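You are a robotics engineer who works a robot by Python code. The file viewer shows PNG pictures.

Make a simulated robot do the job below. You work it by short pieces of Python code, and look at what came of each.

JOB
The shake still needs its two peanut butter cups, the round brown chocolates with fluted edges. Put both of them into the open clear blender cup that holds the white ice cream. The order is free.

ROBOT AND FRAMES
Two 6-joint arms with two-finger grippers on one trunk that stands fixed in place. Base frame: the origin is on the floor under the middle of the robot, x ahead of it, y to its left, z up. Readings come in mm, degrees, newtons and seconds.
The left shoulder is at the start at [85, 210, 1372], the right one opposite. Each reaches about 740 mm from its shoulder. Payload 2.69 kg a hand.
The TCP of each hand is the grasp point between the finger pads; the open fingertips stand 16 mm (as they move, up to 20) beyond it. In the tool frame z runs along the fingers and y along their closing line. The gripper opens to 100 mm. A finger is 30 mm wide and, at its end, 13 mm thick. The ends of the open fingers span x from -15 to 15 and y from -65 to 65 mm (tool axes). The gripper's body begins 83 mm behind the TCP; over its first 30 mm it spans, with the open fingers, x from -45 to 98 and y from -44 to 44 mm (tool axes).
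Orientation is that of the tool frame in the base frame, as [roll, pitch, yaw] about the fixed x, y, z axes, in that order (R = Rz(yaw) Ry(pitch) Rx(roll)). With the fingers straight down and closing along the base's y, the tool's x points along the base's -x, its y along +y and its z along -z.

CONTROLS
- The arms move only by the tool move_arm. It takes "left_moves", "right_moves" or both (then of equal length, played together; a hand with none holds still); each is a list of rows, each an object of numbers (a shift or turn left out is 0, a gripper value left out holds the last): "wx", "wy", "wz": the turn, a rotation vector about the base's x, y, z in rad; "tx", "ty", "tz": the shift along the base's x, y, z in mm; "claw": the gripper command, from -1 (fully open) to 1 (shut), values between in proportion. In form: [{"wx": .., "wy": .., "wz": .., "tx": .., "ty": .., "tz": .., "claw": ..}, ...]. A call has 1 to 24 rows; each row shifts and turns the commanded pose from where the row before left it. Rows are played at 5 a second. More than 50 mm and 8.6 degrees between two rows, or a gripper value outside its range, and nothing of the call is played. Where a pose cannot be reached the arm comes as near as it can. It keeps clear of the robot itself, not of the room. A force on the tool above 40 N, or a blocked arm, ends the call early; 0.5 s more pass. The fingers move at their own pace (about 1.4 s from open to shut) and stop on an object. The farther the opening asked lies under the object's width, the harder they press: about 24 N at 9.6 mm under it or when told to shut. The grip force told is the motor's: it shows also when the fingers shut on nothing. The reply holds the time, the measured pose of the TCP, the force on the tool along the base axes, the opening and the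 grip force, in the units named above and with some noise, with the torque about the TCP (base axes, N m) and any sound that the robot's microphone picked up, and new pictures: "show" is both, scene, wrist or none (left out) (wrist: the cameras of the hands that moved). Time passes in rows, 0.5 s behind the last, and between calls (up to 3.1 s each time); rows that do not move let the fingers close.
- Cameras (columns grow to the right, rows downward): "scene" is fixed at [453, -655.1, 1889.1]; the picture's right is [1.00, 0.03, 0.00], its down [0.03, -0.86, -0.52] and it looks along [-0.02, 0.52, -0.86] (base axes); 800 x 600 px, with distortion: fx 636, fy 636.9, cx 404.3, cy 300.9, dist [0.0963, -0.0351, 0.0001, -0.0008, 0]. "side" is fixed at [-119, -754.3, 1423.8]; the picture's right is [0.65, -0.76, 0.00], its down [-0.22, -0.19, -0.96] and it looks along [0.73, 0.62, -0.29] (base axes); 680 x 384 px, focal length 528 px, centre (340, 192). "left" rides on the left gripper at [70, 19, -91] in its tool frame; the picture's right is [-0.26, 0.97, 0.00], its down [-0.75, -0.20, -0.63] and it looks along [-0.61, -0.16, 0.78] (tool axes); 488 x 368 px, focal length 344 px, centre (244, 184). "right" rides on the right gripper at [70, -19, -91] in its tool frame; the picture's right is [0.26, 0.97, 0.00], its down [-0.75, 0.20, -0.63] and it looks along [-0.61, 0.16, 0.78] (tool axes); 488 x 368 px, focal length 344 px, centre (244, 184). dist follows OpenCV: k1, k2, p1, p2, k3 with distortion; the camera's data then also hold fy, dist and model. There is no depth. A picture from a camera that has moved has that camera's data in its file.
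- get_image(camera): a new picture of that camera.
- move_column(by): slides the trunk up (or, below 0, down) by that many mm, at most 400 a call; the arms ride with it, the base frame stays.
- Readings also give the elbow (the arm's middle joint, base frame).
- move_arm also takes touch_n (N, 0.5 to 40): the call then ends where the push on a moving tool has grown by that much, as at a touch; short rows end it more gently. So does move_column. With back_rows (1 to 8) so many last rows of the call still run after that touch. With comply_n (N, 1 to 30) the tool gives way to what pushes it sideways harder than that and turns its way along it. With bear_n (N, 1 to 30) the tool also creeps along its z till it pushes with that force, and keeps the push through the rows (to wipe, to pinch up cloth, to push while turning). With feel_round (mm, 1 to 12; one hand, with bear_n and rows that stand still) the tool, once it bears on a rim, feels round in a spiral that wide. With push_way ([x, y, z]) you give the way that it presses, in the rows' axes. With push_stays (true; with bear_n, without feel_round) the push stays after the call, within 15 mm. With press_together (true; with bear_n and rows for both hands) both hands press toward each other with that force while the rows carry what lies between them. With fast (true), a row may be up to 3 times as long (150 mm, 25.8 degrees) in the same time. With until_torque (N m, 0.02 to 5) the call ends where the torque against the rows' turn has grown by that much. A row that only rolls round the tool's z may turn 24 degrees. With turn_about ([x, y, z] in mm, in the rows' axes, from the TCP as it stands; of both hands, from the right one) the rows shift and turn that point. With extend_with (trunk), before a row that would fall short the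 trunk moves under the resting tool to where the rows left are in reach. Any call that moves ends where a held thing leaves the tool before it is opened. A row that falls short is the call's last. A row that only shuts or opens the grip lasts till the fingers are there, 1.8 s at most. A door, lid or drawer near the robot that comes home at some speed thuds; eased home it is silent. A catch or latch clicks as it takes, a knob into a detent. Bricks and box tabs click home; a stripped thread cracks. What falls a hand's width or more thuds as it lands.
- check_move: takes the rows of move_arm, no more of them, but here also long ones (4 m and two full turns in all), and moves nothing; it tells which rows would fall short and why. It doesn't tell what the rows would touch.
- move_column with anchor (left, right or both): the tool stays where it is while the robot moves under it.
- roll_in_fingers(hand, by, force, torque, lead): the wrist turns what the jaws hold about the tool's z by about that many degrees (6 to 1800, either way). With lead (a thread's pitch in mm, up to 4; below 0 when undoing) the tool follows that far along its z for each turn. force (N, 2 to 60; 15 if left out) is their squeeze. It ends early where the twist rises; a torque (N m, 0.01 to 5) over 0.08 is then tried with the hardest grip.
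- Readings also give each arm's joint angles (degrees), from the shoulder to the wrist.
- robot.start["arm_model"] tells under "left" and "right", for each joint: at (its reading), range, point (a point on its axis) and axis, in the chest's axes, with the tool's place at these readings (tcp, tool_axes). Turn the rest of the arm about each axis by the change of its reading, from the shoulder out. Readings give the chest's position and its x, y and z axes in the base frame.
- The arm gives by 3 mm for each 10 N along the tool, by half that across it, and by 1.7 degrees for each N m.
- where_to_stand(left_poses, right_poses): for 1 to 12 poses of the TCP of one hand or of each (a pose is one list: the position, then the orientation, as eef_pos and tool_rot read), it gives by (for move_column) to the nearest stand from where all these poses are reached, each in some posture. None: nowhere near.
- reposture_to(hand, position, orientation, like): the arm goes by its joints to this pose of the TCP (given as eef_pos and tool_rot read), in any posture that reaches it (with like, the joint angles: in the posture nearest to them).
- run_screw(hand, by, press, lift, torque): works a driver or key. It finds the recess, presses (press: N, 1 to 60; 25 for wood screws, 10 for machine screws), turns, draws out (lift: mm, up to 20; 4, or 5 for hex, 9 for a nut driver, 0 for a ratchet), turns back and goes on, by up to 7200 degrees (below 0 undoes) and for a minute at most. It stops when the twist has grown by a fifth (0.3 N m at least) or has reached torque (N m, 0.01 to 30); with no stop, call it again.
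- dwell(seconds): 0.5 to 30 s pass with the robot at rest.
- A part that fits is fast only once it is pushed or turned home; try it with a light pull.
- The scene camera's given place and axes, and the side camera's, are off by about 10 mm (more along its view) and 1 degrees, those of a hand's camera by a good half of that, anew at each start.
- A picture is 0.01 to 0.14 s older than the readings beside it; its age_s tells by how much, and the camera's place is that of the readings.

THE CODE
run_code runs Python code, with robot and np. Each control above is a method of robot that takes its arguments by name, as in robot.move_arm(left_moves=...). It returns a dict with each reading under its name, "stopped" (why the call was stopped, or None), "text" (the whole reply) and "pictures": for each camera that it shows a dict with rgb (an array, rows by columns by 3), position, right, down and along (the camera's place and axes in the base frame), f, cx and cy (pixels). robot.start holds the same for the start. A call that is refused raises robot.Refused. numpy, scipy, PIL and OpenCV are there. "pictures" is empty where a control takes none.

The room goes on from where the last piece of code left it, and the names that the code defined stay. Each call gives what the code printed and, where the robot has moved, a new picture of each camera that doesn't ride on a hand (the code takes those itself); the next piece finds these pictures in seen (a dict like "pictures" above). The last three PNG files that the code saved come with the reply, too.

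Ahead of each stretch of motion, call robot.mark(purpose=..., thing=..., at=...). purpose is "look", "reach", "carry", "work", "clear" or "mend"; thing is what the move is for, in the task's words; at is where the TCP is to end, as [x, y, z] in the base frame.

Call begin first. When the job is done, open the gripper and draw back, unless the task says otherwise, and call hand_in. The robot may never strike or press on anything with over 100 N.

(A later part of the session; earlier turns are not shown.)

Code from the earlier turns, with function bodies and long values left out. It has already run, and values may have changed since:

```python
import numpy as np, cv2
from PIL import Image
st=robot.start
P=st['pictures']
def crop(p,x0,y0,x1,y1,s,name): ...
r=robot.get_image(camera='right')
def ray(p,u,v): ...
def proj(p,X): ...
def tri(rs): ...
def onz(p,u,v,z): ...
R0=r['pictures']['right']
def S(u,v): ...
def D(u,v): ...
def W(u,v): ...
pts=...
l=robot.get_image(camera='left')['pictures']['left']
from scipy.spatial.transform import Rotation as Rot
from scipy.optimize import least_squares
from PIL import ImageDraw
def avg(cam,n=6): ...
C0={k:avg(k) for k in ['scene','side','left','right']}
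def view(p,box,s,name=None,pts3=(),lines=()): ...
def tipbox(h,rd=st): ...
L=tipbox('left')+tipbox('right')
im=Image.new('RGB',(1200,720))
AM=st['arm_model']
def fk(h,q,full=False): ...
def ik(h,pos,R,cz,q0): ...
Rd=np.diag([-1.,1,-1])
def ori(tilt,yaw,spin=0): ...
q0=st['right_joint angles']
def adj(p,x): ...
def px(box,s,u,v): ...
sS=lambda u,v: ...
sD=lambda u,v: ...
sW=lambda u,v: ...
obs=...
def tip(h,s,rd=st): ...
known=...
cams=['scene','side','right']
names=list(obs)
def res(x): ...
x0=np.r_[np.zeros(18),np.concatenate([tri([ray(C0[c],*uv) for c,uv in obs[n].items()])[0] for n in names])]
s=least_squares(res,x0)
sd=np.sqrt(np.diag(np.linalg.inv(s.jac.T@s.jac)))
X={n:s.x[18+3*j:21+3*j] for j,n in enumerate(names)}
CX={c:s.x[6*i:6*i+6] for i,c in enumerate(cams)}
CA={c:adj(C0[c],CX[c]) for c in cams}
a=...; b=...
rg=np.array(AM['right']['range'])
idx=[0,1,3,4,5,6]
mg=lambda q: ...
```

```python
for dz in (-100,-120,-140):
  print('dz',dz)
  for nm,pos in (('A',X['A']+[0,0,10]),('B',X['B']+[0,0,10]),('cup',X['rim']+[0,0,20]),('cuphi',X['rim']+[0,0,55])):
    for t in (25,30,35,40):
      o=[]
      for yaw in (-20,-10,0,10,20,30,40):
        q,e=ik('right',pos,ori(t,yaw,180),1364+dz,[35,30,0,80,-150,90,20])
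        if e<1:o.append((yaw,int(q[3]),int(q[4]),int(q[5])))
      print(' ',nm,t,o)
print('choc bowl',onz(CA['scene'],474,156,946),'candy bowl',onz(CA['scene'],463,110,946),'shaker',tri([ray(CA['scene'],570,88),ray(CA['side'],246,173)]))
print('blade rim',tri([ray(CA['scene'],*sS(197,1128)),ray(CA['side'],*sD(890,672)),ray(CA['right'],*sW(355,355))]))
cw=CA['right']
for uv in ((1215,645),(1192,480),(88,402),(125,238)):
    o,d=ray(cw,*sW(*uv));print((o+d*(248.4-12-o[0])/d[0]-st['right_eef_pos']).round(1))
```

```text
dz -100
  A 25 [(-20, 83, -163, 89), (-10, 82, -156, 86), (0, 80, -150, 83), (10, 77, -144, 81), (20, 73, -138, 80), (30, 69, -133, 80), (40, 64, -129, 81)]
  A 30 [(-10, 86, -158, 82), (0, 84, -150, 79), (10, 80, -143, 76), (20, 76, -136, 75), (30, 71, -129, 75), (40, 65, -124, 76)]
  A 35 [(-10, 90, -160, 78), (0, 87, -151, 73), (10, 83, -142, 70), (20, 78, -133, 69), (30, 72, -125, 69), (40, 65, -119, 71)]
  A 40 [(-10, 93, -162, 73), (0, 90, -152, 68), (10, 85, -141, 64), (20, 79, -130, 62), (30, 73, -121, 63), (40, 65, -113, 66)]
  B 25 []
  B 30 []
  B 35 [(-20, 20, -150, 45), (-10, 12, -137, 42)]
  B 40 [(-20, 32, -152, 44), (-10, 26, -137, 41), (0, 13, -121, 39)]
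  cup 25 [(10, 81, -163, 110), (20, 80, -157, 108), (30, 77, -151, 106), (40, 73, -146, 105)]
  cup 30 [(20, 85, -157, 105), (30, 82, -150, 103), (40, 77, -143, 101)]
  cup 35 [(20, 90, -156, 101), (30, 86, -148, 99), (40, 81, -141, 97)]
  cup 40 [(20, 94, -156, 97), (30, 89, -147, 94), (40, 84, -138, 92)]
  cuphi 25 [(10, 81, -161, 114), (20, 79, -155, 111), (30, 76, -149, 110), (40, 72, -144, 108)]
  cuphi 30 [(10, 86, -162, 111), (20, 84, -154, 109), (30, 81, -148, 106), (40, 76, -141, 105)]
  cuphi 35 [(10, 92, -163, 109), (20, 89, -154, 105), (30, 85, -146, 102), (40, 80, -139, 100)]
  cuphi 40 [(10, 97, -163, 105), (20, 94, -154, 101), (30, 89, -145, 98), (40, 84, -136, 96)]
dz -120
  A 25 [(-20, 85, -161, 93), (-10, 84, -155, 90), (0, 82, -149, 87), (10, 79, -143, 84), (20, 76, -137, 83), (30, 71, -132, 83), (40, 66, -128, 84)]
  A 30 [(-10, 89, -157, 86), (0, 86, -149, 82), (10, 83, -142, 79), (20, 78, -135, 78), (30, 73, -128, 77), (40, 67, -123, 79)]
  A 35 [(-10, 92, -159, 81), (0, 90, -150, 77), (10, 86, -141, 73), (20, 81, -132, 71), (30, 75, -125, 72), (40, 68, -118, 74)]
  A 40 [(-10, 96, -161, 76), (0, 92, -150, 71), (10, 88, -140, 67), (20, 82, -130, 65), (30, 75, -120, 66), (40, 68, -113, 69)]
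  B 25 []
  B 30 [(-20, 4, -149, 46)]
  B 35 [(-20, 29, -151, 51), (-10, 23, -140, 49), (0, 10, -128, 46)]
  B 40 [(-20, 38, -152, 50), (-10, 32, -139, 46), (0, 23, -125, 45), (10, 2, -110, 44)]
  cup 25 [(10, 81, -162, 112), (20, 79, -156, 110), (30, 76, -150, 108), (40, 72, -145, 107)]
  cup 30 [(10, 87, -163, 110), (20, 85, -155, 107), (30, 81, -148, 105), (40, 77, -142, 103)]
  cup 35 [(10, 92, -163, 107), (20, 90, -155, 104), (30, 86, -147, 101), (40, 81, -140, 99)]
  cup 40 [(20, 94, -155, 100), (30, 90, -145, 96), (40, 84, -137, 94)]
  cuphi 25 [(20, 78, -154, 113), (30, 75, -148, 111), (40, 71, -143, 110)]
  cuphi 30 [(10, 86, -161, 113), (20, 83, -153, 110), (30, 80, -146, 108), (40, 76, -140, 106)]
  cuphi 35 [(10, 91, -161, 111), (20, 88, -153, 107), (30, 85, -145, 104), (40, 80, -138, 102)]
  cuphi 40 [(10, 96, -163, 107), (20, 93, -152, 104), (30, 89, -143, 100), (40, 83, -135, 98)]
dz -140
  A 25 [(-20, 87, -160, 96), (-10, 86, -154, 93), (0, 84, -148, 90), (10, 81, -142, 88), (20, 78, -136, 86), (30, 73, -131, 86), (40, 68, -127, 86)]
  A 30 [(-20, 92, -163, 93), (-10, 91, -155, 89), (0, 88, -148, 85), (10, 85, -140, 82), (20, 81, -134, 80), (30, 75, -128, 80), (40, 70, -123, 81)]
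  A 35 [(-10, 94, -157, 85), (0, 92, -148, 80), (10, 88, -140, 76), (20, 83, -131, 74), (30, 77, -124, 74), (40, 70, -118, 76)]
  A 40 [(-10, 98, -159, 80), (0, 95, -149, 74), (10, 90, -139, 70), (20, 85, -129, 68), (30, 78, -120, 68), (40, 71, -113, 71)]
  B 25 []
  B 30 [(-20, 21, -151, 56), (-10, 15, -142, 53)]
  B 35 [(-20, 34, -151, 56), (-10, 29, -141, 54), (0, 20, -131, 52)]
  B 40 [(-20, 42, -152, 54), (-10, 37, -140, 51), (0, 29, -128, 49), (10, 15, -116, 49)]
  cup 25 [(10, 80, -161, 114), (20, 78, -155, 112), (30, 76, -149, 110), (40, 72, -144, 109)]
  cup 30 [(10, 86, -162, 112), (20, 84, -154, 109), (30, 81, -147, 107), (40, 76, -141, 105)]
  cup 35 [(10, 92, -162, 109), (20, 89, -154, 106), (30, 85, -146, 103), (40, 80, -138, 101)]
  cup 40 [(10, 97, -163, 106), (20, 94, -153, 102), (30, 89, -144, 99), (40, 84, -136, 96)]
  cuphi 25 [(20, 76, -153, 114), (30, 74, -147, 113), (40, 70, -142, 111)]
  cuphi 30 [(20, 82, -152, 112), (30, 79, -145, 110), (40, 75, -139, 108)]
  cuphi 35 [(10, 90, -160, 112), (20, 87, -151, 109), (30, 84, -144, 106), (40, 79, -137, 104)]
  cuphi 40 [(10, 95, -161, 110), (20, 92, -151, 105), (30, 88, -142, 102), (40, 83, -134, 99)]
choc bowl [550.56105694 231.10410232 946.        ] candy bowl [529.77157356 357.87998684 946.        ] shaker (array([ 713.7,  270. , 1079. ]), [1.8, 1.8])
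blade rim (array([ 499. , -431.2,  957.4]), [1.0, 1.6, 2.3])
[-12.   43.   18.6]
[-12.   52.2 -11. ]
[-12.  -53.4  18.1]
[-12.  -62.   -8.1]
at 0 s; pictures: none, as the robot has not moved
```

```python
def Rof(rd,h): return Rot.from_euler('xyz',rd[h+'_tool_rot'],degrees=True).as_matrix()
def claw(g): return 1-2*g/100
def ease(n,a=.2):
    t=(np.arange(n)+.5)/n;v=np.minimum(1,np.minimum(t,1-t)/a);return np.r_[0,np.cumsum(v)/v.sum()]
def torows(ps,Rs,cl=None):
    rows=[]
    for i in range(1,len(ps)):
        d=ps[i]-ps[i-1];w=Rot.from_matrix(Rs[i]@Rs[i-1].T).as_rotvec()
        r=dict(tx=float(d[0]),ty=float(d[1]),tz=float(d[2]),wx=float(w[0]),wy=float(w[1]),wz=float(w[2]))
        if cl and (i-1) in cl: r['claw']=float(cl[i-1])
        rows.append(r)
    return rows
def trace(h,ps,Rs,cz,q,every=2):
    for i,(p,R) in enumerate(zip(ps,Rs)):
        q,e=ik(h,p,R,cz,q)
        if i%every==0 or e>1 or i==len(ps)-1: print(i,p.round(0),q.round(0),round(e,1),'elbow',(fk(h,q,True)[2][3]+[0,0,cz]).round(0))
    return q
TILT=34
s_=ease(24,.12)
p0=np.array(st['right_eef_pos']);p1=np.array([528,-291,1160.])
psR=[p0+(p1-p0)*u for u in s_];RsR=[ori(TILT*u,10*u,-180*u) for u in s_]
trace('right',psR,RsR,1364,st['right_joint angles'],1)
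l0=np.array(st['left_eef_pos']);l1=np.array([562,212,1170.])
sl=np.r_[ease(12,.3),np.ones(12)]
psL=[l0+(l1-l0)*u for u in sl];RsL=[ori(28*u,0,0) for u in sl]
trace('left',psL[:13],RsL[:13],1364,st['left_joint angles'])
rowsR=torows(psR,RsR,{14:claw(72)});rowsL=torows(psL,RsL)
print(max(np.degrees(np.linalg.norm([r['wx'],r['wy'],r['wz']])) for r in rowsR))
print(robot.check_move(left_moves=rowsL,right_moves=rowsR)['text'])
```

```text
0 [ 248. -289. 1370.] [  23.  129.    0.  119.  -45.   92. -151.] 0.0 elbow [  61. -435. 1548.]
1 [ 251. -289. 1369.] [  22.  129.    0.  119.  -45.   91. -150.] 0.0 elbow [  62. -435. 1549.]
2 [ 258. -289. 1363.] [  21.  129.    0.  119.  -46.   89. -146.] 0.0 elbow [  64. -433. 1551.]
3 [ 269. -289. 1355.] [  18.  130.    0.  119.  -47.   85. -140.] 0.0 elbow [  67. -430. 1555.]
4 [ 282. -289. 1345.] [  14.  132.    0.  119.  -48.   80. -133.] 0.0 elbow [  71. -425. 1559.]
5 [ 296. -289. 1335.] [  11.  133.    0.  119.  -49.   74. -126.] 0.0 elbow [  77. -420. 1565.]
6 [ 309. -289. 1325.] [   7.  135.    0.  119.  -49.   69. -120.] 0.0 elbow [  83. -415. 1570.]
7 [ 322. -289. 1315.] [   3.  137.    0.  119.  -49.   64. -113.] 0.0 elbow [  91. -409. 1575.]
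8 [ 335. -289. 1305.] [  -1.  139.    0.  119.  -49.   58. -106.] 0.0 elbow [  99. -402. 1580.]
9 [ 348. -290. 1295.] [ -5. 141.   0. 118. -48.  52. -99.] 0.0 elbow [ 109. -396. 1584.]
10 [ 362. -290. 1285.] [ -9. 143.   0. 118. -48.  47. -93.] 0.0 elbow [ 120. -389. 1587.]
11 [ 375. -290. 1275.] [-13. 145.   0. 117. -46.  41. -86.] 0.0 elbow [ 131. -382. 1589.]
12 [ 388. -290. 1265.] [-17. 146.   0. 116. -44.  36. -80.] 0.0 elbow [ 143. -375. 1590.]
13 [ 401. -290. 1255.] [-20. 147.   0. 115. -43.  31. -74.] 2.9 elbow [ 153. -375. 1587.]
14 [ 415. -290. 1245.] [-24. 147.   0. 115. -41.  26. -69.] 7.1 elbow [ 161. -376. 1582.]
15 [ 428. -290. 1235.] [-27. 147.   0. 114. -38.  22. -65.] 11.3 elbow [ 170. -378. 1576.]
16 [ 441. -290. 1225.] [-31. 147.   0. 113. -33.  16. -64.] 15.5 elbow [ 178. -380. 1570.]
17 [ 454. -290. 1215.] [-35. 147.   0. 114. -24.  11. -66.] 19.4 elbow [ 186. -382. 1562.]
18 [ 468. -291. 1205.] [-37. 147.   0. 124.  15.  -4. -98.] 21.9 elbow [ 192. -384. 1557.]
19 [ 481. -291. 1195.] [-39. 147.   0. 120.   5.  -2. -80.] 29.5 elbow [ 194. -385. 1555.]
20 [ 494. -291. 1186.] [-39. 147.   0. 119.   3.  -2. -70.] 41.9 elbow [ 195. -385. 1553.]
21 [ 507. -291. 1176.] [-40. 147.   0. 118.  -1.  -4. -58.] 56.0 elbow [ 197. -385. 1552.]
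22 [ 519. -291. 1167.] [-41. 147.   0. 118.  -8.  -6. -44.] 68.8 elbow [ 198. -386. 1550.]
23 [ 526. -291. 1162.] [-42. 147.   0. 118. -15.  -8. -34.] 76.5 elbow [ 200. -386. 1548.]
24 [ 528. -291. 1160.] [-42. 147.   0. 117. -17.  -9. -30.] 79.0 elbow [ 201. -387. 1547.]
0 [ 562.  212. 1087.] [  53.    7.    0.   64.   12. -115.   14.] 0.3 elbow [ 329.  204. 1217.]
2 [ 562.  212. 1092.] [  53.    7.    0.   67.   11. -115.   14.] 2.6 elbow [ 327.  205. 1213.]
3 [ 562.  212. 1099.] [  52.    7.    0.   70.   11. -115.   14.] 4.8 elbow [ 323.  205. 1208.]
4 [ 562.  212. 1109.] [  50.    6.    0.   75.   10. -115.   14.] 7.0 elbow [ 318.  206. 1201.]
5 [ 562.  212. 1119.] [  48.    6.    0.   80.    8. -115.   14.] 8.2 elbow [ 313.  206. 1194.]
6 [ 562.  212. 1128.] [  47.    6.    0.   85.    7. -115.   14.] 8.3 elbow [ 309.  206. 1189.]
7 [ 562.  212. 1138.] [  46.    5.    0.   90.    6. -115.   13.] 7.6 elbow [ 305.  206. 1184.]
8 [ 562.  212. 1148.] [  45.    5.    0.   94.    5. -115.   13.] 6.2 elbow [ 301.  206. 1180.]
9 [ 562.  212. 1158.] [  44.    5.    0.   97.    4. -115.   13.] 4.3 elbow [ 299.  205. 1177.]
10 [ 562.  212. 1165.] [  44.    5.    0.   99.    3. -115.   13.] 2.7 elbow [ 297.  205. 1175.]
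11 [ 562.  212. 1169.] [  44.    4.    0.  101.    3. -115.   13.] 1.6 elbow [ 297.  205. 1175.]
12 [ 562.  212. 1170.] [  44.    4.    0.  101.    3. -115.   13.] 1.2 elbow [ 296.  205. 1174.]
8.274905290786121
left hand would fall short: row 3, 4, 5, 7 (row 3: joint 5 at its end (1 is at the shoulder); short by 8.0 mm and 2.0 degrees; another posture of the arm reaches the last pose; with extend_with the robot looks for a place from which the rows are in reach)
right hand would fall short: row 13, 14, 15, 16, 17, 18, 19, 21, 22, 23 (row 13: joint 2 at its end (1 is at the shoulder); short by 7.0 mm and 3.0 degrees; another posture of the arm reaches the last pose; with extend_with the robot looks for a place from which the rows are in reach)
at 0 s; pictures: scene, side
```

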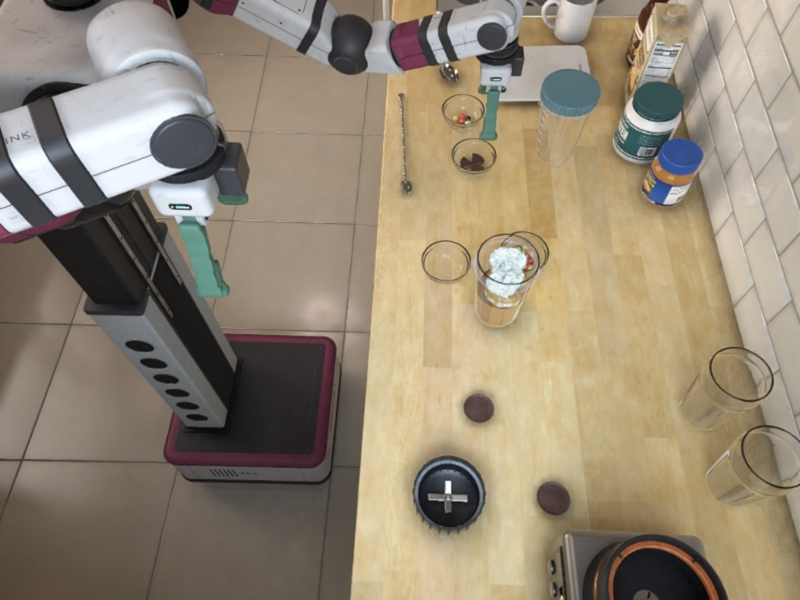

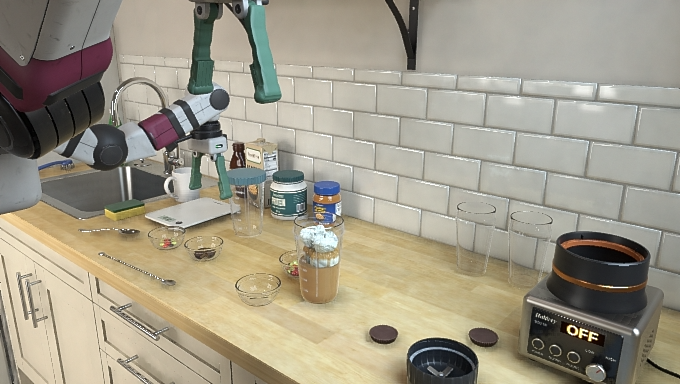

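```python
for dz in (0,-140,-200):
  for nm,pos in (('A',X['A']+[0,0,10]),('B',X['B']+[0,0,10]),('cup',X['rim']+[0,0,20])):
    for t in (10,25,35,45):
      o=[]
      for yaw in (-20,0,20,40,60,80):
        q,e=ik('right',pos,ori(t,yaw,180),1364+dz,[-40,140,0,80,-30,40,0])
        if e<1:o.append((yaw,q.round(0).tolist()))
      if o: print(dz,nm,t,o[:2])
qs=np.array(st['right_joint angles'])
for spin,qi in ((180,[35,30,0,80,-150,90,20]),):
    qe,e=ik('right',p1,ori(TILT,10,spin),1364,qi);print(qe.round(1),e)
    for u in np.linspace(0,1,11):
        p,R,ps=fk('right',qs+(qe-qs)*u,True);p=p+[0,0,1364]
        d=(p1-p0)/np.linalg.norm(p1-p0)
        print(round(u,1),p.round(0),R[:,2].round(2),'off',np.linalg.norm(np.cross(p-p0,d)).round(0),'elb',(ps[3]+[0,0,1364]).round(0),'wr',(ps[5]+[0,0,1364]).round(0))
# left: raise by the shoulder alone
ql=np.array(st['left_joint angles'])
for dq in ([8,0,0,0,0,2,0],[4,0,0,12,0,2,0],[-4,0,0,28,0,2,0],[-12,0,0,40,0,2,0]):
    p,R,ps=fk('left',ql+dq,True);print(dq,(p+[0,0,1364]).round(0),R[:,2].round(2),(ps[3]+[0,0,1364]).round(0))
```

```text
[  30.2   46.7    0.    98.7 -130.9   90.4    6.4] 1.7118005282688486e-13
0.0 [ 248. -289. 1370.] [-0. -0. -1.] off 1.0 elb [  61. -436. 1547.] wr [ 248. -288. 1575.]
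0.1 [ 277. -306. 1355.] [ 0.09  0.02 -1.  ] off 18.0 elb [  76. -458. 1517.] wr [ 258. -310. 1560.]
0.2 [ 307. -321. 1339.] [ 0.18  0.04 -0.98] off 33.0 elb [  92. -475. 1483.] wr [ 271. -329. 1541.]
0.3 [ 338. -332. 1322.] [ 0.26  0.06 -0.96] off 45.0 elb [ 110. -487. 1448.] wr [ 285. -344. 1519.]
0.4 [ 369. -339. 1303.] [ 0.33  0.08 -0.94] off 53.0 elb [ 128. -493. 1412.] wr [ 302. -355. 1495.]
0.5 [ 400. -342. 1282.] [ 0.39  0.09 -0.92] off 56.0 elb [ 146. -492. 1376.] wr [ 320. -361. 1469.]
0.6 [ 430. -341. 1259.] [ 0.44  0.1  -0.89] off 55.0 elb [ 164. -486. 1340.] wr [ 339. -362. 1442.]
0.7 [ 458. -336. 1236.] [ 0.49  0.11 -0.87] off 49.0 elb [ 182. -474. 1305.] wr [ 359. -358. 1414.]
0.8 [ 484. -326. 1211.] [ 0.52  0.11 -0.85] off 38.0 elb [ 199. -457. 1272.] wr [ 378. -348. 1385.]
0.9 [ 508. -311. 1186.] [ 0.54  0.1  -0.84] off 22.0 elb [ 215. -434. 1242.] wr [ 397. -332. 1357.]
1.0 [ 528. -291. 1160.] [ 0.55  0.1  -0.83] off 0.0 elb [ 229. -407. 1215.] wr [ 415. -311. 1330.]
[8, 0, 0, 0, 0, 2, 0] [ 603.  189. 1155.] [ 0.17 -0.01 -0.99] [ 348.  193. 1251.]
[4, 0, 0, 12, 0, 2, 0] [ 605.  186. 1172.] [ 0.3  -0.05 -0.95] [ 339.  199. 1233.]
[-4, 0, 0, 28, 0, 2, 0] [ 588.  192. 1175.] [ 0.43 -0.09 -0.9 ] [ 317.  209. 1199.]
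[-12, 0, 0, 40, 0, 2, 0] [ 563.  203. 1164.] [ 0.49 -0.11 -0.86] [ 290.  219. 1168.]
at 0 s; pictures: none, as the robot has not moved
```

```python
def show(rd,h='right'):
    print('stopped',rd['stopped'],'t',rd['time'],{k:rd[h+'_'+k] for k in ['eef_pos','tool_rot','ft_force','finger_gap','grasp_force','joint angles']},'chest',rd.get('chest position'))
dq=np.array([-6,2,0,34,0,3,0])
pl=[fk('left',ql+dq*u) for u in ease(7,.3)]
rowsL=torows([a for a,b in pl],[b for a,b in pl])
c=robot.check_move(left_moves=rowsL);print(c['text'])
if 'short' not in c['text']:
    robot.mark(purpose='clear',thing='left hand, up from the bowls before the trunk sinks',at=(l0+pl[-1][0]-pl[0][0]).round(0).tolist())
    rd=robot.move_arm(left_moves=rowsL);show(rd,'left')
    robot.mark(purpose='reach',thing='first peanut butter cup',at=[528,-291,1020])
    rd=robot.reposture_to(hand='right',position=p1.tolist(),orientation=Rot.from_matrix(ori(TILT,10,180)).as_euler('xyz',degrees=True).tolist(),like=qe.tolist());show(rd)
    if rd['stopped'] is None and rd['left_eef_pos'][2]>1160:
        W1=avg('right',4);S1=avg('scene',4);D1=avg('side',4);rd1=rd
        rd=robot.move_column(by=-140);print(rd['text'])
        W2=avg('right',4);S2=avg('scene',4);D2=avg('side',4);rd2=rd
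        view(adj(W1,CX['right']),(0,0,488,368),3,'a.png',pts3=list(X.values()))
        view(adj(W2,CX['right']),(0,0,488,368),3,'b.png',pts3=[X['A'],X['B'],X['blade'],X['plank']])
```

```text
every row is in reach
stopped None t 1.9 {'eef_pos': [588.3, 208.7, 1193.1], 'tool_rot': [-176.6, 30.9, 177.2], 'ft_force': [-0.2, -0.9, -0.2], 'finger_gap': 99.8, 'grasp_force': 0.0, 'joint angles': [47.3, 9.1, 0.0, 98.2, 12.4, -111.8, 13.6]} chest [-0.1, 0.1, 1363.9]
stopped None t 5.2 {'eef_pos': [528.2, -290.8, 1159.2], 'tool_rot': [-179.7, -34.0, 9.7], 'ft_force': [-0.1, 0.0, 0.9], 'finger_gap': 100.1, 'grasp_force': 0.1, 'joint angles': [30.0, 46.6, 0.0, 98.7, -131.0, 90.3, 6.6]} chest [-0.2, -0.1, 1363.7]
time: 7.5
left_eef_pos: [587.4, 208.5, 1053.6]
left_tool_rot: [-176.7, 30.9, 177.2]
left_ft_force: [0.4, 0.7, 0.0]
left_wrist_torque: [-0.03, 0.0, 0.0]
left_finger_gap: 99.8
left_grasp_force: 0.1
left_joint angles: [47.4, 9.1, 0.0, 98.2, 12.4, -111.9, 13.6]
left_elbow: [311.0, 222.0, 1056.6]
right_eef_pos: [527.1, -290.9, 1021.1]
right_tool_rot: [-179.9, -34.0, 9.8]
right_ft_force: [-0.9, -0.1, 0.2]
right_wrist_torque: [0.01, 0.03, 0.0]
right_finger_gap: 100.1
right_grasp_force: 0.1
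right_joint angles: [30.0, 46.7, 0.0, 98.8, -131.0, 90.2, 6.5]
right_elbow: [230.0, -405.8, 1075.5]
trunk travel left (down, up): [-783.0, 157.0]
chest position: [-0.6, -0.1, 1224.8]
chest axes: [[1.0, 0.0, 0.0003], [0.0, 1.0, 0.0], [-0.0003, 0.0, 1.0]]
at 8 s; pictures: scene, side, a.png, b.png
```

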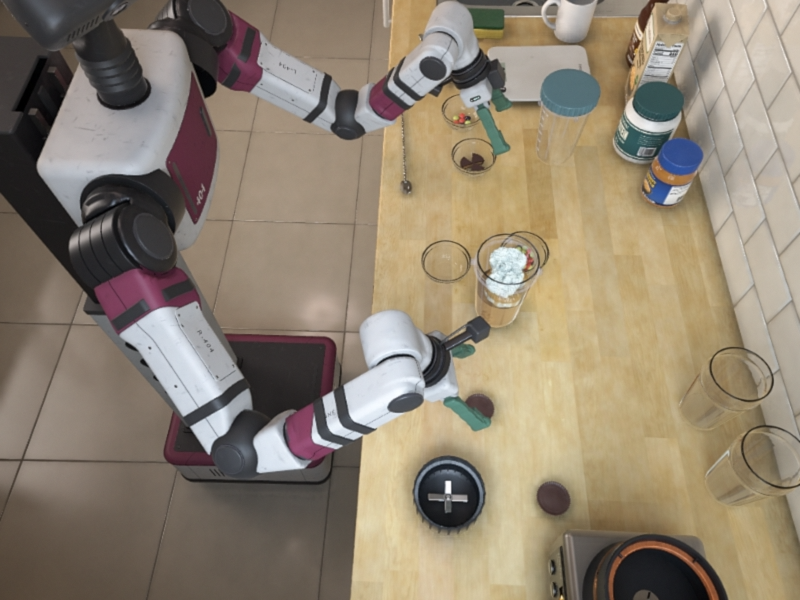

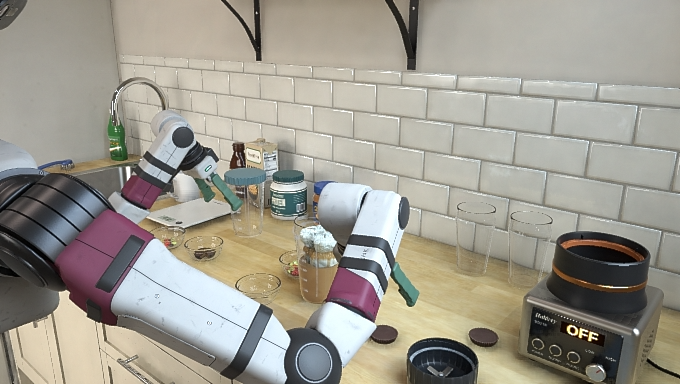

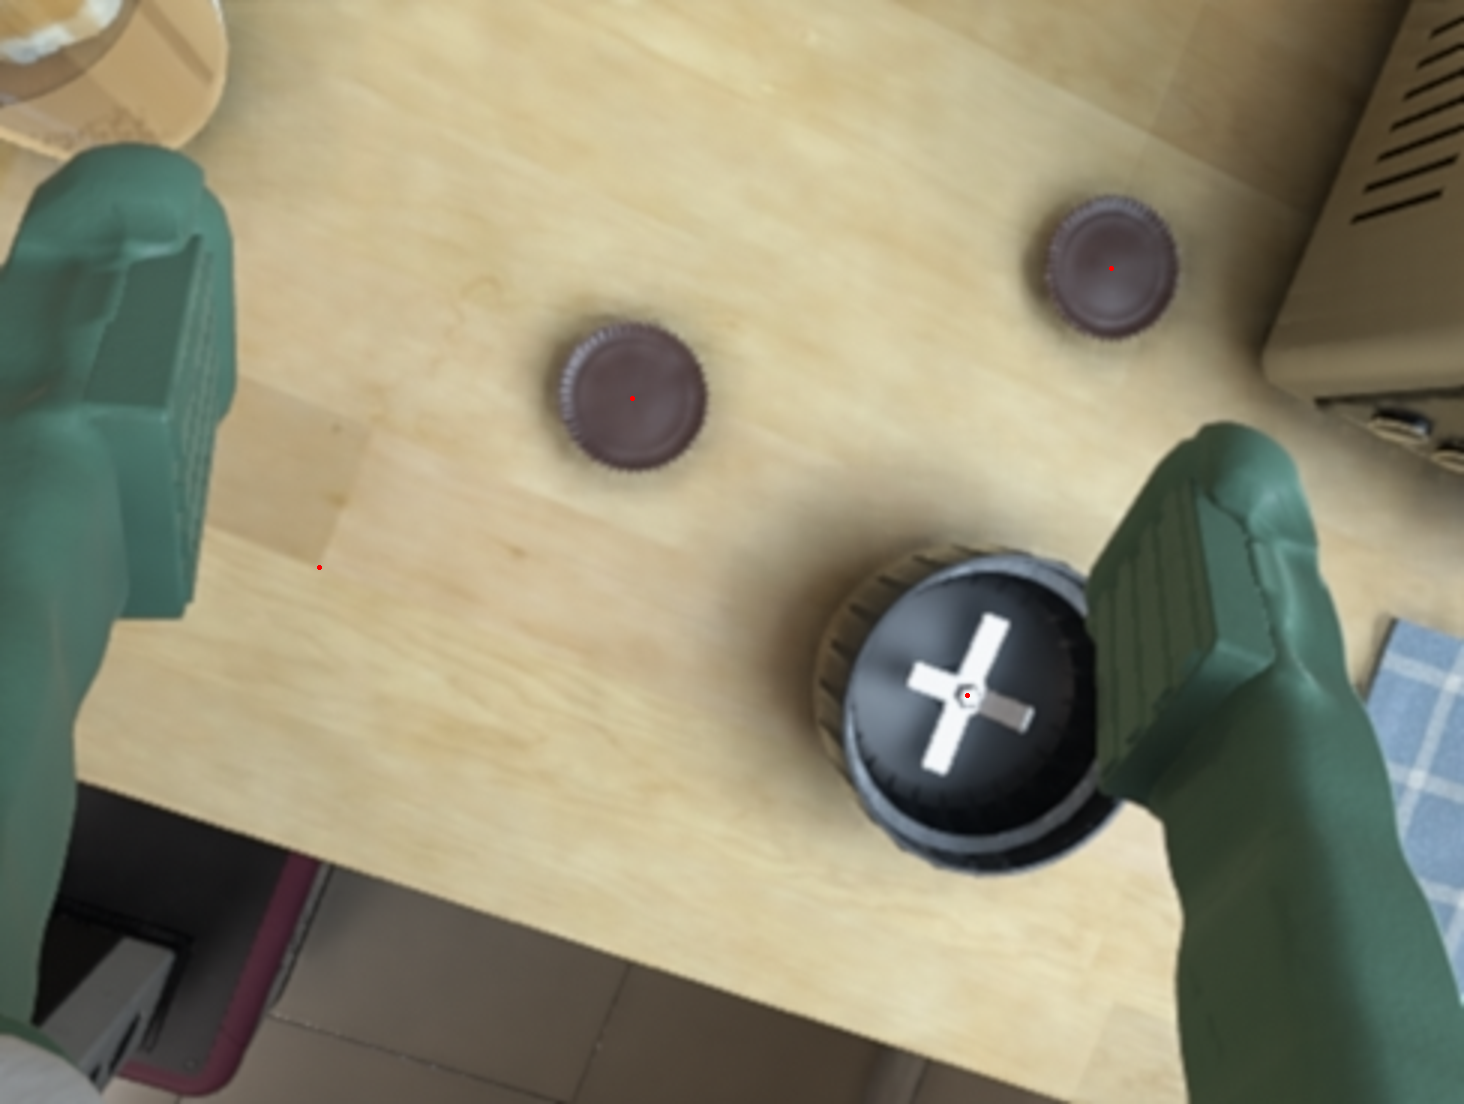

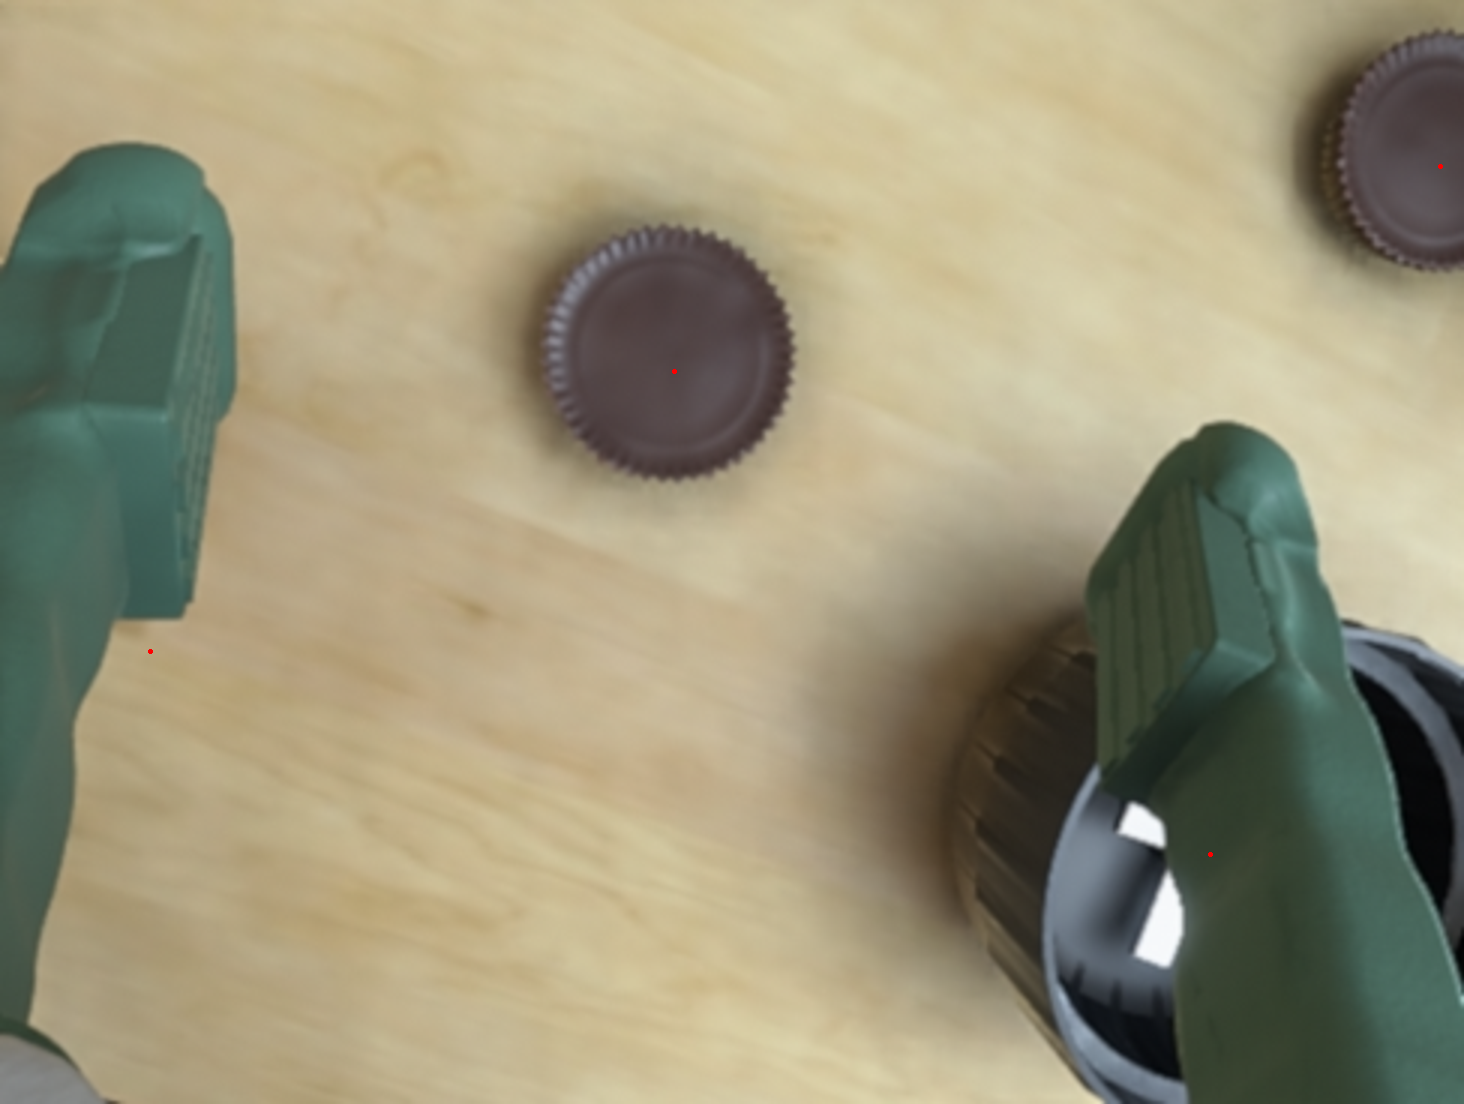

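```python
from scipy.ndimage import map_coordinates,gaussian_filter
def circ(c,r,n=48):
    a=np.linspace(0,2*np.pi,n+1);return np.array(c)+r*np.stack([np.cos(a),np.sin(a),0*a],1)
def edge(p,c,r0,angs):
    im=p['rgb'].astype(float);g=gaussian_filter(im[...,1],.7);o=[]
    for a in np.radians(angs):
        rr=np.arange(r0*.85,r0*1.15,.1)
        pr=np.mean([map_coordinates(g,[c[1]+rr*np.sin(a+da),c[0]+rr*np.cos(a+da)],order=3,prefilter=False) for da in np.linspace(-.06,.06,7)],0)
        r=rr[np.argmax(np.gradient(pr))];o.append([c[0]+r*np.cos(a),c[1]+r*np.sin(a)])
    return np.array(o)
E=[('A','W1',edge(W1,sW(633,397),25,range(0,360,20))),('A','W2',edge(W2,sW(669,353),42,range(0,360,20))),('B','W1',edge(W1,sW(1112,267),23.5,range(0,360,20)))]
V={'scene':(C0['scene'],0),'side':(C0['side'],1),'right':(C0['right'],2),'W1':(W1,2),'W2':(W2,2)}
obs['blade']['W1']=sW(969,695);obs['plank']['W1']=sW(318,563)
obs['knot']={'scene':sS(158,761),'right':sW(652,366),'W1':sW(516,551),'W2':sW(474,608)}
obs['knot2']={'scene':sS(198,608),'W1':sW(337,428)}
obs['cloth']={'right':sW(28,28),'W1':sW(1394,619)}
names=list(obs);N=len(names)
def camsof(x):
    cs={}
    for k,(p,i) in V.items():
        cs[k]=adj(p,x[6*i:6*i+6])
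    for j,k in enumerate(['right','W1','W2']): cs[k]=adj(cs[k],x[18+3*N+1+6*j:18+3*N+7+6*j])
    return cs
def res2(x):
    cs=camsof(x);o=[]
    for i in range(3): o+=list(x[6*i:6*i+6]/(np.array([6,6,12,.6,.6,.6])*(.6 if i==2 else 1)))
    o+=list(x[18+3*N+1:]/np.tile([.6,.6,.6,.12,.12,.12],3))
    Xs={n:x[18+3*j:21+3*j] for j,n in enumerate(names)}
    for n in names:
        for c,uv in obs[n].items(): o+=list((proj(cs[c],Xs[n])[0]-uv)/.6)
    for c,Y,uv in known: o+=list((proj(cs[c],Y)[0]-uv)/1.)
    for n,c,e in E:
        for uv in e: o.append((np.linalg.norm(onz(cs[c],*uv,Xs[n][2])-Xs[n])-x[18+3*N])/.6)
    o+=[(Xs['knot'][2]-Xs['plank'][2])/.1,(Xs['knot2'][2]-Xs['plank'][2])/.1,(Xs['A'][2]-Xs['B'][2])/.2]
    return np.array(o)
x0=np.r_[s.x[:18],np.concatenate([tri([ray(V[c][0],*uv) for c,uv in obs[n].items()])[0] for n in names]),24.5,np.zeros(18)]
s2=least_squares(res2,x0,loss='soft_l1');print(s2.cost,s2.x[:18].reshape(3,6).round(2),'r',s2.x[18+3*N],s2.x[18+3*N+1:].round(2))
sd=np.sqrt(np.diag(np.linalg.inv(s2.jac.T@s2.jac)))
X={n:s2.x[18+3*j:21+3*j] for j,n in enumerate(names)}
for j,n in enumerate(names): print(n,X[n].round(1),sd[18+3*j:21+3*j].round(1))
CS=camsof(s2.x);CX={c:s2.x[6*i:6*i+6] for i,c in enumerate(cams)}
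for w,r_ in ((C0['right'],st),(W1,rd1),(W2,rd2)): print((Rof(r_,'right').T@(w['position']-r_['right_eef_pos'])).round(1))
cw=CS['right']
for xx in (8,10,12):
  print(xx,[ (lambda o,d:(o+d*(248.4-xx-o[0])/d[0]-st['right_eef_pos']).round(1)[1:].tolist())(*ray(cw,*sW(*uv))) for uv in ((1215,645),(1192,480),(165,410),(200,240))])
zc=X['plank'][2]
view(CS['side'],(355,310,515,360),8,'a.png',lines=[circ(X[n],s2.x[18+3*N]) for n in 'AB']+[circ([*X[n][:2],zc],21) for n in 'AB'])
view(adj(D2,CX['side']),(370,240,440,320),10,'b.png',lines=tipbox('right',rd2))
view(adj(S2,CX['scene']),(420,310,510,445),7,'c.png',lines=tipbox('right',rd2))
```

```text
168.40686620608562 [[ 7.850e+00  8.260e+00 -2.137e+01 -5.900e-01 -1.100e+00  3.000e-02]
 [ 5.820e+00  1.060e+00 -3.590e+00  2.800e-01 -2.800e-01 -1.170e+00]
 [ 4.542e+01  1.312e+01  2.820e+00  6.400e-01 -4.700e+00 -8.800e-01]] r 24.40963799160312 [ 4.000e-01  1.000e-01  7.000e-02 -3.000e-02  1.200e-01 -1.300e-01
  4.600e-01 -7.000e-02 -5.000e-02  9.000e-02 -4.000e-02  8.000e-02
 -1.047e+01  7.000e-02 -2.000e-02 -1.000e-02 -1.300e-01 -2.000e-02]
A [ 550.2 -301.4  931. ] [2.2 2.2 3.9]
B [ 652.5 -431.8  931. ] [2.7 2.  3.9]
rim [ 586.2 -106.5 1078.2] [1.8 2.1 2.9]
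bowl [494.4 -30.5 952.7] [1.7 3.3 3.4]
blade [ 500.  -442.6  941.4] [2.4 2.4 4.3]
plank [ 457.8 -222.7  920.6] [1.9 2.  3.8]
knot [ 486.2 -282.6  920.6] [1.9 2.1 3.8]
knot2 [ 502.4 -212.3  920.6] [1.9 2.  3.8]
cloth [  692.4 -1192.1    92.8] [12.9 38.7 54.5]
[ 70.7 -20.2 -92.7]
[ 69.1 -17.2 -92.6]
[ 69.8 -18.3 -91. ]
8 [[87.2, 16.5], [94.4, -17.0], [-20.5, 17.0], [-33.3, -17.3]]
10 [[85.3, 19.1], [92.3, -13.3], [-19.0, 19.6], [-31.4, -13.6]]
12 [[83.4, 21.7], [90.1, -9.6], [-17.4, 22.2], [-29.5, -9.9]]
at 8 s; pictures: a.png, b.png, c.png
```

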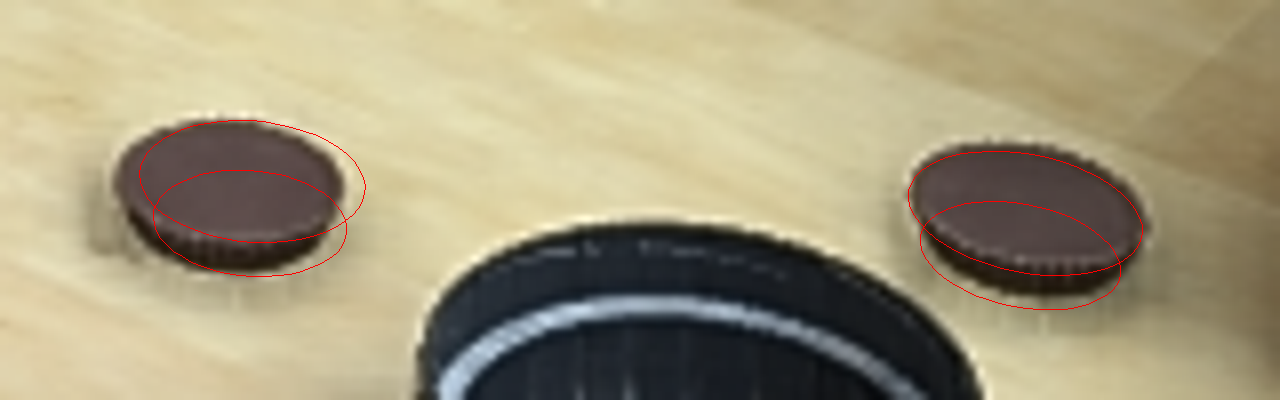

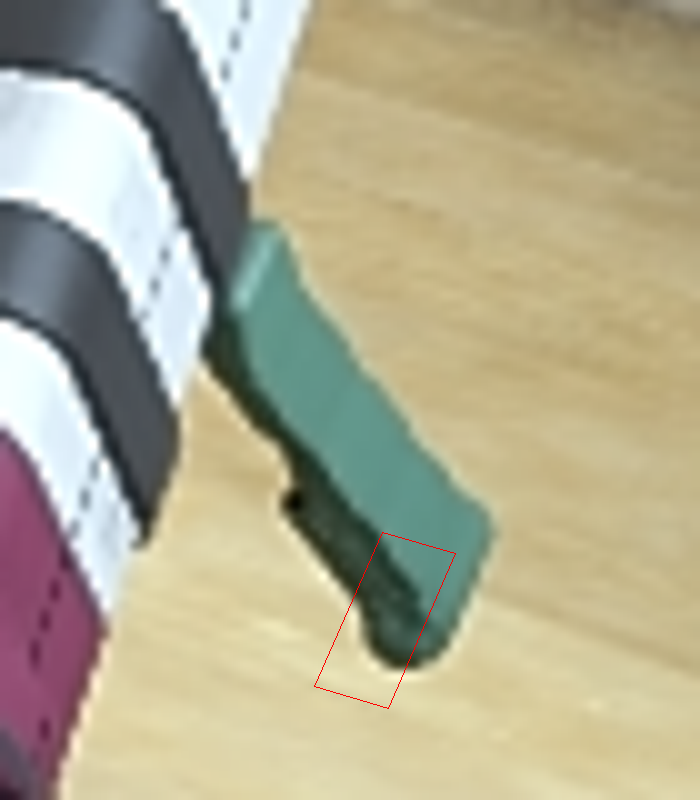

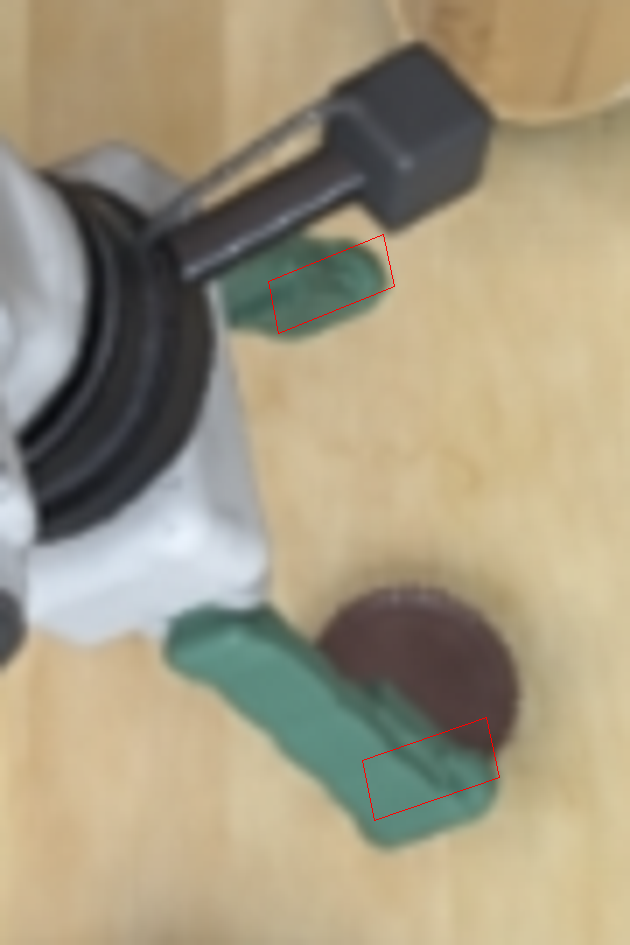

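```python
np.set_printoptions(suppress=True,linewidth=160)
print(np.array([robot.get_image(camera='right')['pictures']['right']['position'] for _ in range(5)]))
obs.pop('cloth');names=list(obs);N=len(names)
known=known[:8]+[('side',tip('right',1,rd2),px((370,240),10,432,585)),('scene',tip('right',1,rd2),px((420,310),7,430,795))]
def sym(x,xx=10):
    cw=adj(C0['right'],x[12:18]);R=Rof(st,'right')
    # nominal tool frame from the camera's own given place
    t=C0['right']['position']-R@np.array([70,-19,-91.5])
    o_=[]
    for uv in ((1215,645),(1192,480),(165,410),(200,240)):
        o,d=ray(cw,*sW(*uv));o=R.T@(o-t);d=R.T@d;o_.append(o+d*(xx-o[0])/d[0])
    return np.array(o_)
def res3(x):
    a=sym(x);return np.r_[res2(x),(a[0,1]+a[2,1])/2,(a[1,1]+a[3,1])/2,(a[0,2]-a[2,2])/1]
x0=np.r_[s.x[:18],np.concatenate([tri([ray(V[c][0],*uv) for c,uv in obs[n].items()])[0] for n in names]),24.5,np.zeros(18)]
s2=least_squares(res3,x0,loss='soft_l1');print(s2.cost,s2.x[:18].reshape(3,6).round(2),'r',s2.x[18+3*N],s2.x[18+3*N+1:].round(2))
sd=np.sqrt(np.diag(np.linalg.inv(s2.jac.T@s2.jac)))
X={n:s2.x[18+3*j:21+3*j] for j,n in enumerate(names)}
for j,n in enumerate(names): print(n,X[n].round(1),sd[18+3*j:21+3*j].round(1))
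CS=camsof(s2.x);CX={c:s2.x[6*i:6*i+6] for i,c in enumerate(cams)}
print(sym(s2.x).round(1));print(res3(s2.x).round(1))
zc=X['plank'][2]
view(CS['side'],(355,310,515,360),8,'a.png',lines=[circ(X[n],s2.x[18+3*N]) for n in 'AB']+[circ([*X[n][:2],zc],21) for n in 'AB'])
view(CS['side'],(280,200,360,315),8,'b.png',lines=[circ(X['rim'],48),circ([*X['rim'][:2],zc],28)])
view(CS['scene'],(460,220,560,335),8,'c.png',lines=[circ(X['rim'],48),circ([*X['rim'][:2],zc],28)])
```

```text
[[ 530.9 -271.8 1135.6]
 [ 530.9 -271.8 1135.6]
 [ 530.9 -271.8 1135.6]
 [ 530.9 -271.8 1135.6]
 [ 530.9 -271.8 1135.6]]
95.09628697505292 [[-3.3  11.46 -8.31 -0.2  -0.48  0.01]
 [ 3.62 -1.71  1.58 -0.07 -0.36 -0.33]
 [ 3.07  6.28  9.02  0.18  0.06 -0.22]] r 24.48572968891529 [ 0.15 -0.04  0.11  0.01  0.1   0.01  0.07 -0.42  0.13  0.07 -0.08  0.02  0.06  0.72 -0.22 -0.07  0.01 -0.03]
A [ 548.9 -288.3  922.4] [1.2 0.8 2. ]
B [ 654.3 -423.4  922.5] [1.6 1.  2. ]
rim [ 584.8 -102.2 1075.7] [1.3 1.5 1.8]
bowl [495.3 -19.3 947.1] [1.4 1.8 2.3]
blade [ 498.6 -431.4  933. ] [1.3 0.9 2. ]
plank [ 459.2 -213.   912.4] [1.1 1.  2. ]
knot [ 486.4 -271.   912.4] [1.1 0.9 2. ]
knot2 [ 502.8 -203.2  912.4] [1.2 1.1 2. ]
[[ 10.   44.7 -21.9]
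 [ 10.   53.7   7.2]
 [ 10.  -44.5 -20.4]
 [ 10.  -52.6   7.5]]
[-0.5  1.9 -0.7 -0.3 -0.8  0.   0.6 -0.3  0.1 -0.1 -0.6 -0.5  0.9  1.7  1.3  0.5  0.2 -0.6  0.3 -0.1  0.2  0.1  0.8  0.1  0.1 -0.7  0.2  0.6 -0.7  0.2  0.1
  1.2 -0.4 -0.6  0.1 -0.2 -0.2  0.8  0.9 -0.1 -0.4 -0.2 -0.4  0.1 -0.2 -0.   0.8  0.  -0.  -0.3  0.1  0.1 -0.2 -0.1 -0.  -0.2 -0.1  0.1 -0.2  0.   0.1 -0.1
  0.4 -0.1  0.  -0.1 -0.2  0.1  0.3  0.5 -1.   0.2 -0.  -0.1  0.1 -0.2  0.3 -1.4  0.8  0.3 -0.1 -0.1  0.5  0.4  0.1 -0.  -0.   0.1 -0.   0.3  0.3 -0.2 -0.2
 -0.1  0.2  0.2  0.1  0.7 -0.1 -0.5 -0.   0.3 -0.2 -0.2 -0.5 -0.4 -0.3  0.3 -0.4 -0.4 -0.7 -0.5 -0.4 -0.4 -0.1 -0.4  1.2 -5.6 -5.8 -6.1 -6.2  4.3 -0.4 -0.4
 -0.5 -0.6 -0.5 -0.6 -0.8 -0.2 -0.4 -0.2 -0.2 -0.1  6.4 -5.1 -5.3 -5.5 -5.7  0.8  0.1  0.3 -0.3 -0.1  1.5  1.6  1.   0.9  0.6  0.1  0.3  6.1  7.1  7.6  7.4
  6.5  0.2  0.5  0.4  0.5  1.   1.  -0.  -0.  -0.3  0.1  0.5 -1.5]
at 8 s; pictures: a.png, b.png, c.png
```

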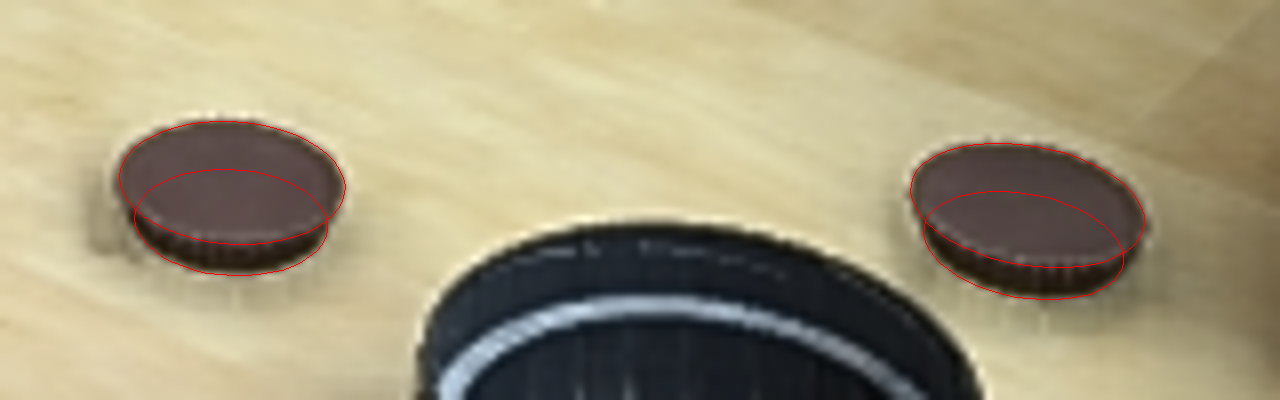

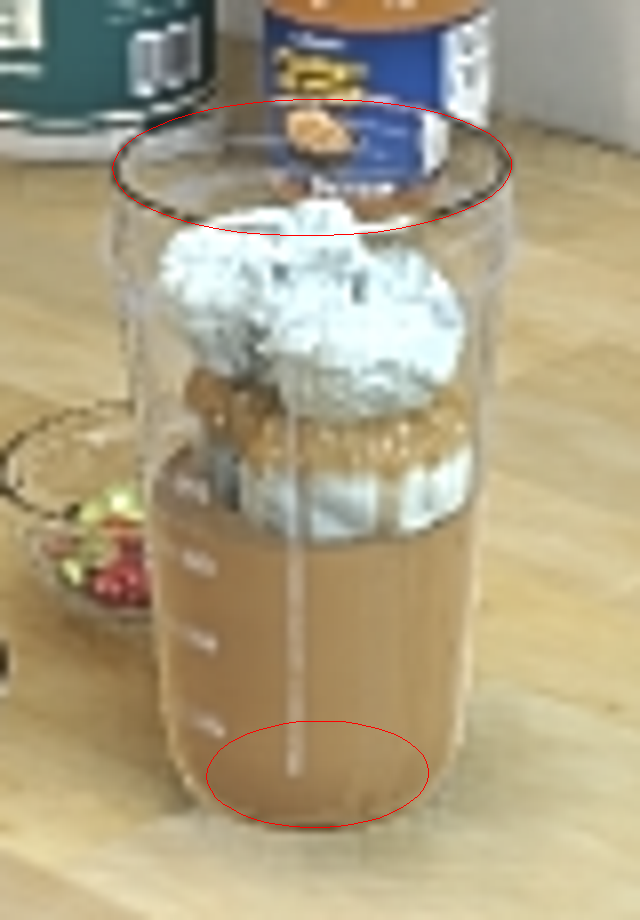

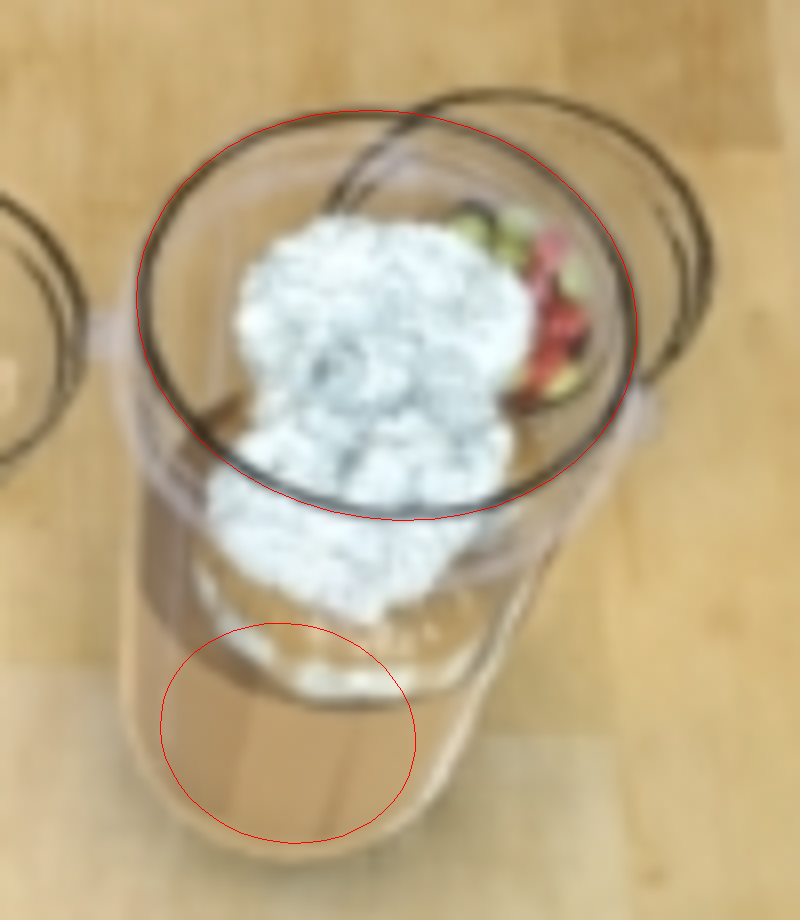

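```python
cmdP=np.array(rd['right_eef_pos'],float);cmdR=ori(TILT,10,180)
from scipy.spatial.transform import Slerp
def plan(ctrl,R1,n,cl=None,a=.3):
    # Bezier from the commanded pose through control points, evenly paced with eased ends
    from math import comb
    C=np.array([cmdP]+[np.array(c,float) for c in ctrl]);m=len(C)-1
    t=np.linspace(0,1,400);B=sum(comb(m,i)*(t**i*(1-t)**(m-i))[:,None]*C[i] for i in range(m+1))
    L=np.r_[0,np.cumsum(np.linalg.norm(np.diff(B,axis=0),axis=1))];u=ease(n,a)
    ps=np.stack([np.interp(u*L[-1],L,B[:,k]) for k in range(3)],1)
    Rs=Slerp([0,1],Rot.from_matrix([cmdR,R1]))(u).as_matrix()
    return ps,Rs,torows(ps,Rs,cl)
def go(ctrl,R1,n,cl=None,**kw):
    global cmdP,cmdR,rd
    ps,Rs,rows=plan(ctrl,R1,n,cl)
    c=robot.check_move(right_moves=rows)['text']
    if 'short' in c: raise RuntimeError(c)
    rd=robot.move_arm(right_moves=rows,**kw);show(rd)
    if rd['stopped']: cmdP=np.array(rd['right_eef_pos'],float);cmdR=Rof(rd,'right')
    else: cmdP=ps[-1];cmdR=R1
    return rd
def fwd(yaw): return np.array([np.cos(np.radians(yaw)),np.sin(np.radians(yaw)),0])
gA=np.array([*X['A'][:2],936])-1.5*fwd(10)
robot.mark(purpose='reach',thing='first peanut butter cup',at=gA.round(0).tolist())
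go([gA+[0,0,45],gA+[0,0,6]],ori(32,10,180),7,{0:claw(66)})
W3=avg('right',4);rd3=rd
view(adj(W3,CX['right']),(0,0,488,368),3,'a.png',lines=[circ(X['A'],24.5)])
view(adj(avg('scene',4),CX['scene']),(420,350,530,460),7,'b.png',lines=[circ(X['A'],24.5)])
view(adj(avg('side',4),CX['side']),(330,280,440,370),8,'c.png')
```

```text
stopped None t 9.2 {'eef_pos': [547.9, -288.9, 940.5], 'tool_rot': [-180.0, -31.9, 10.0], 'ft_force': [-0.1, 0.2, 0.2], 'finger_gap': 66.1, 'grasp_force': 0.0, 'joint angles': [26.7, 37.4, 0.0, 87.9, -139.7, 81.9, -2.8]} chest [-0.0, 0.2, 1225.7]
at 9 s; pictures: scene, side, a.png, b.png, c.png
```

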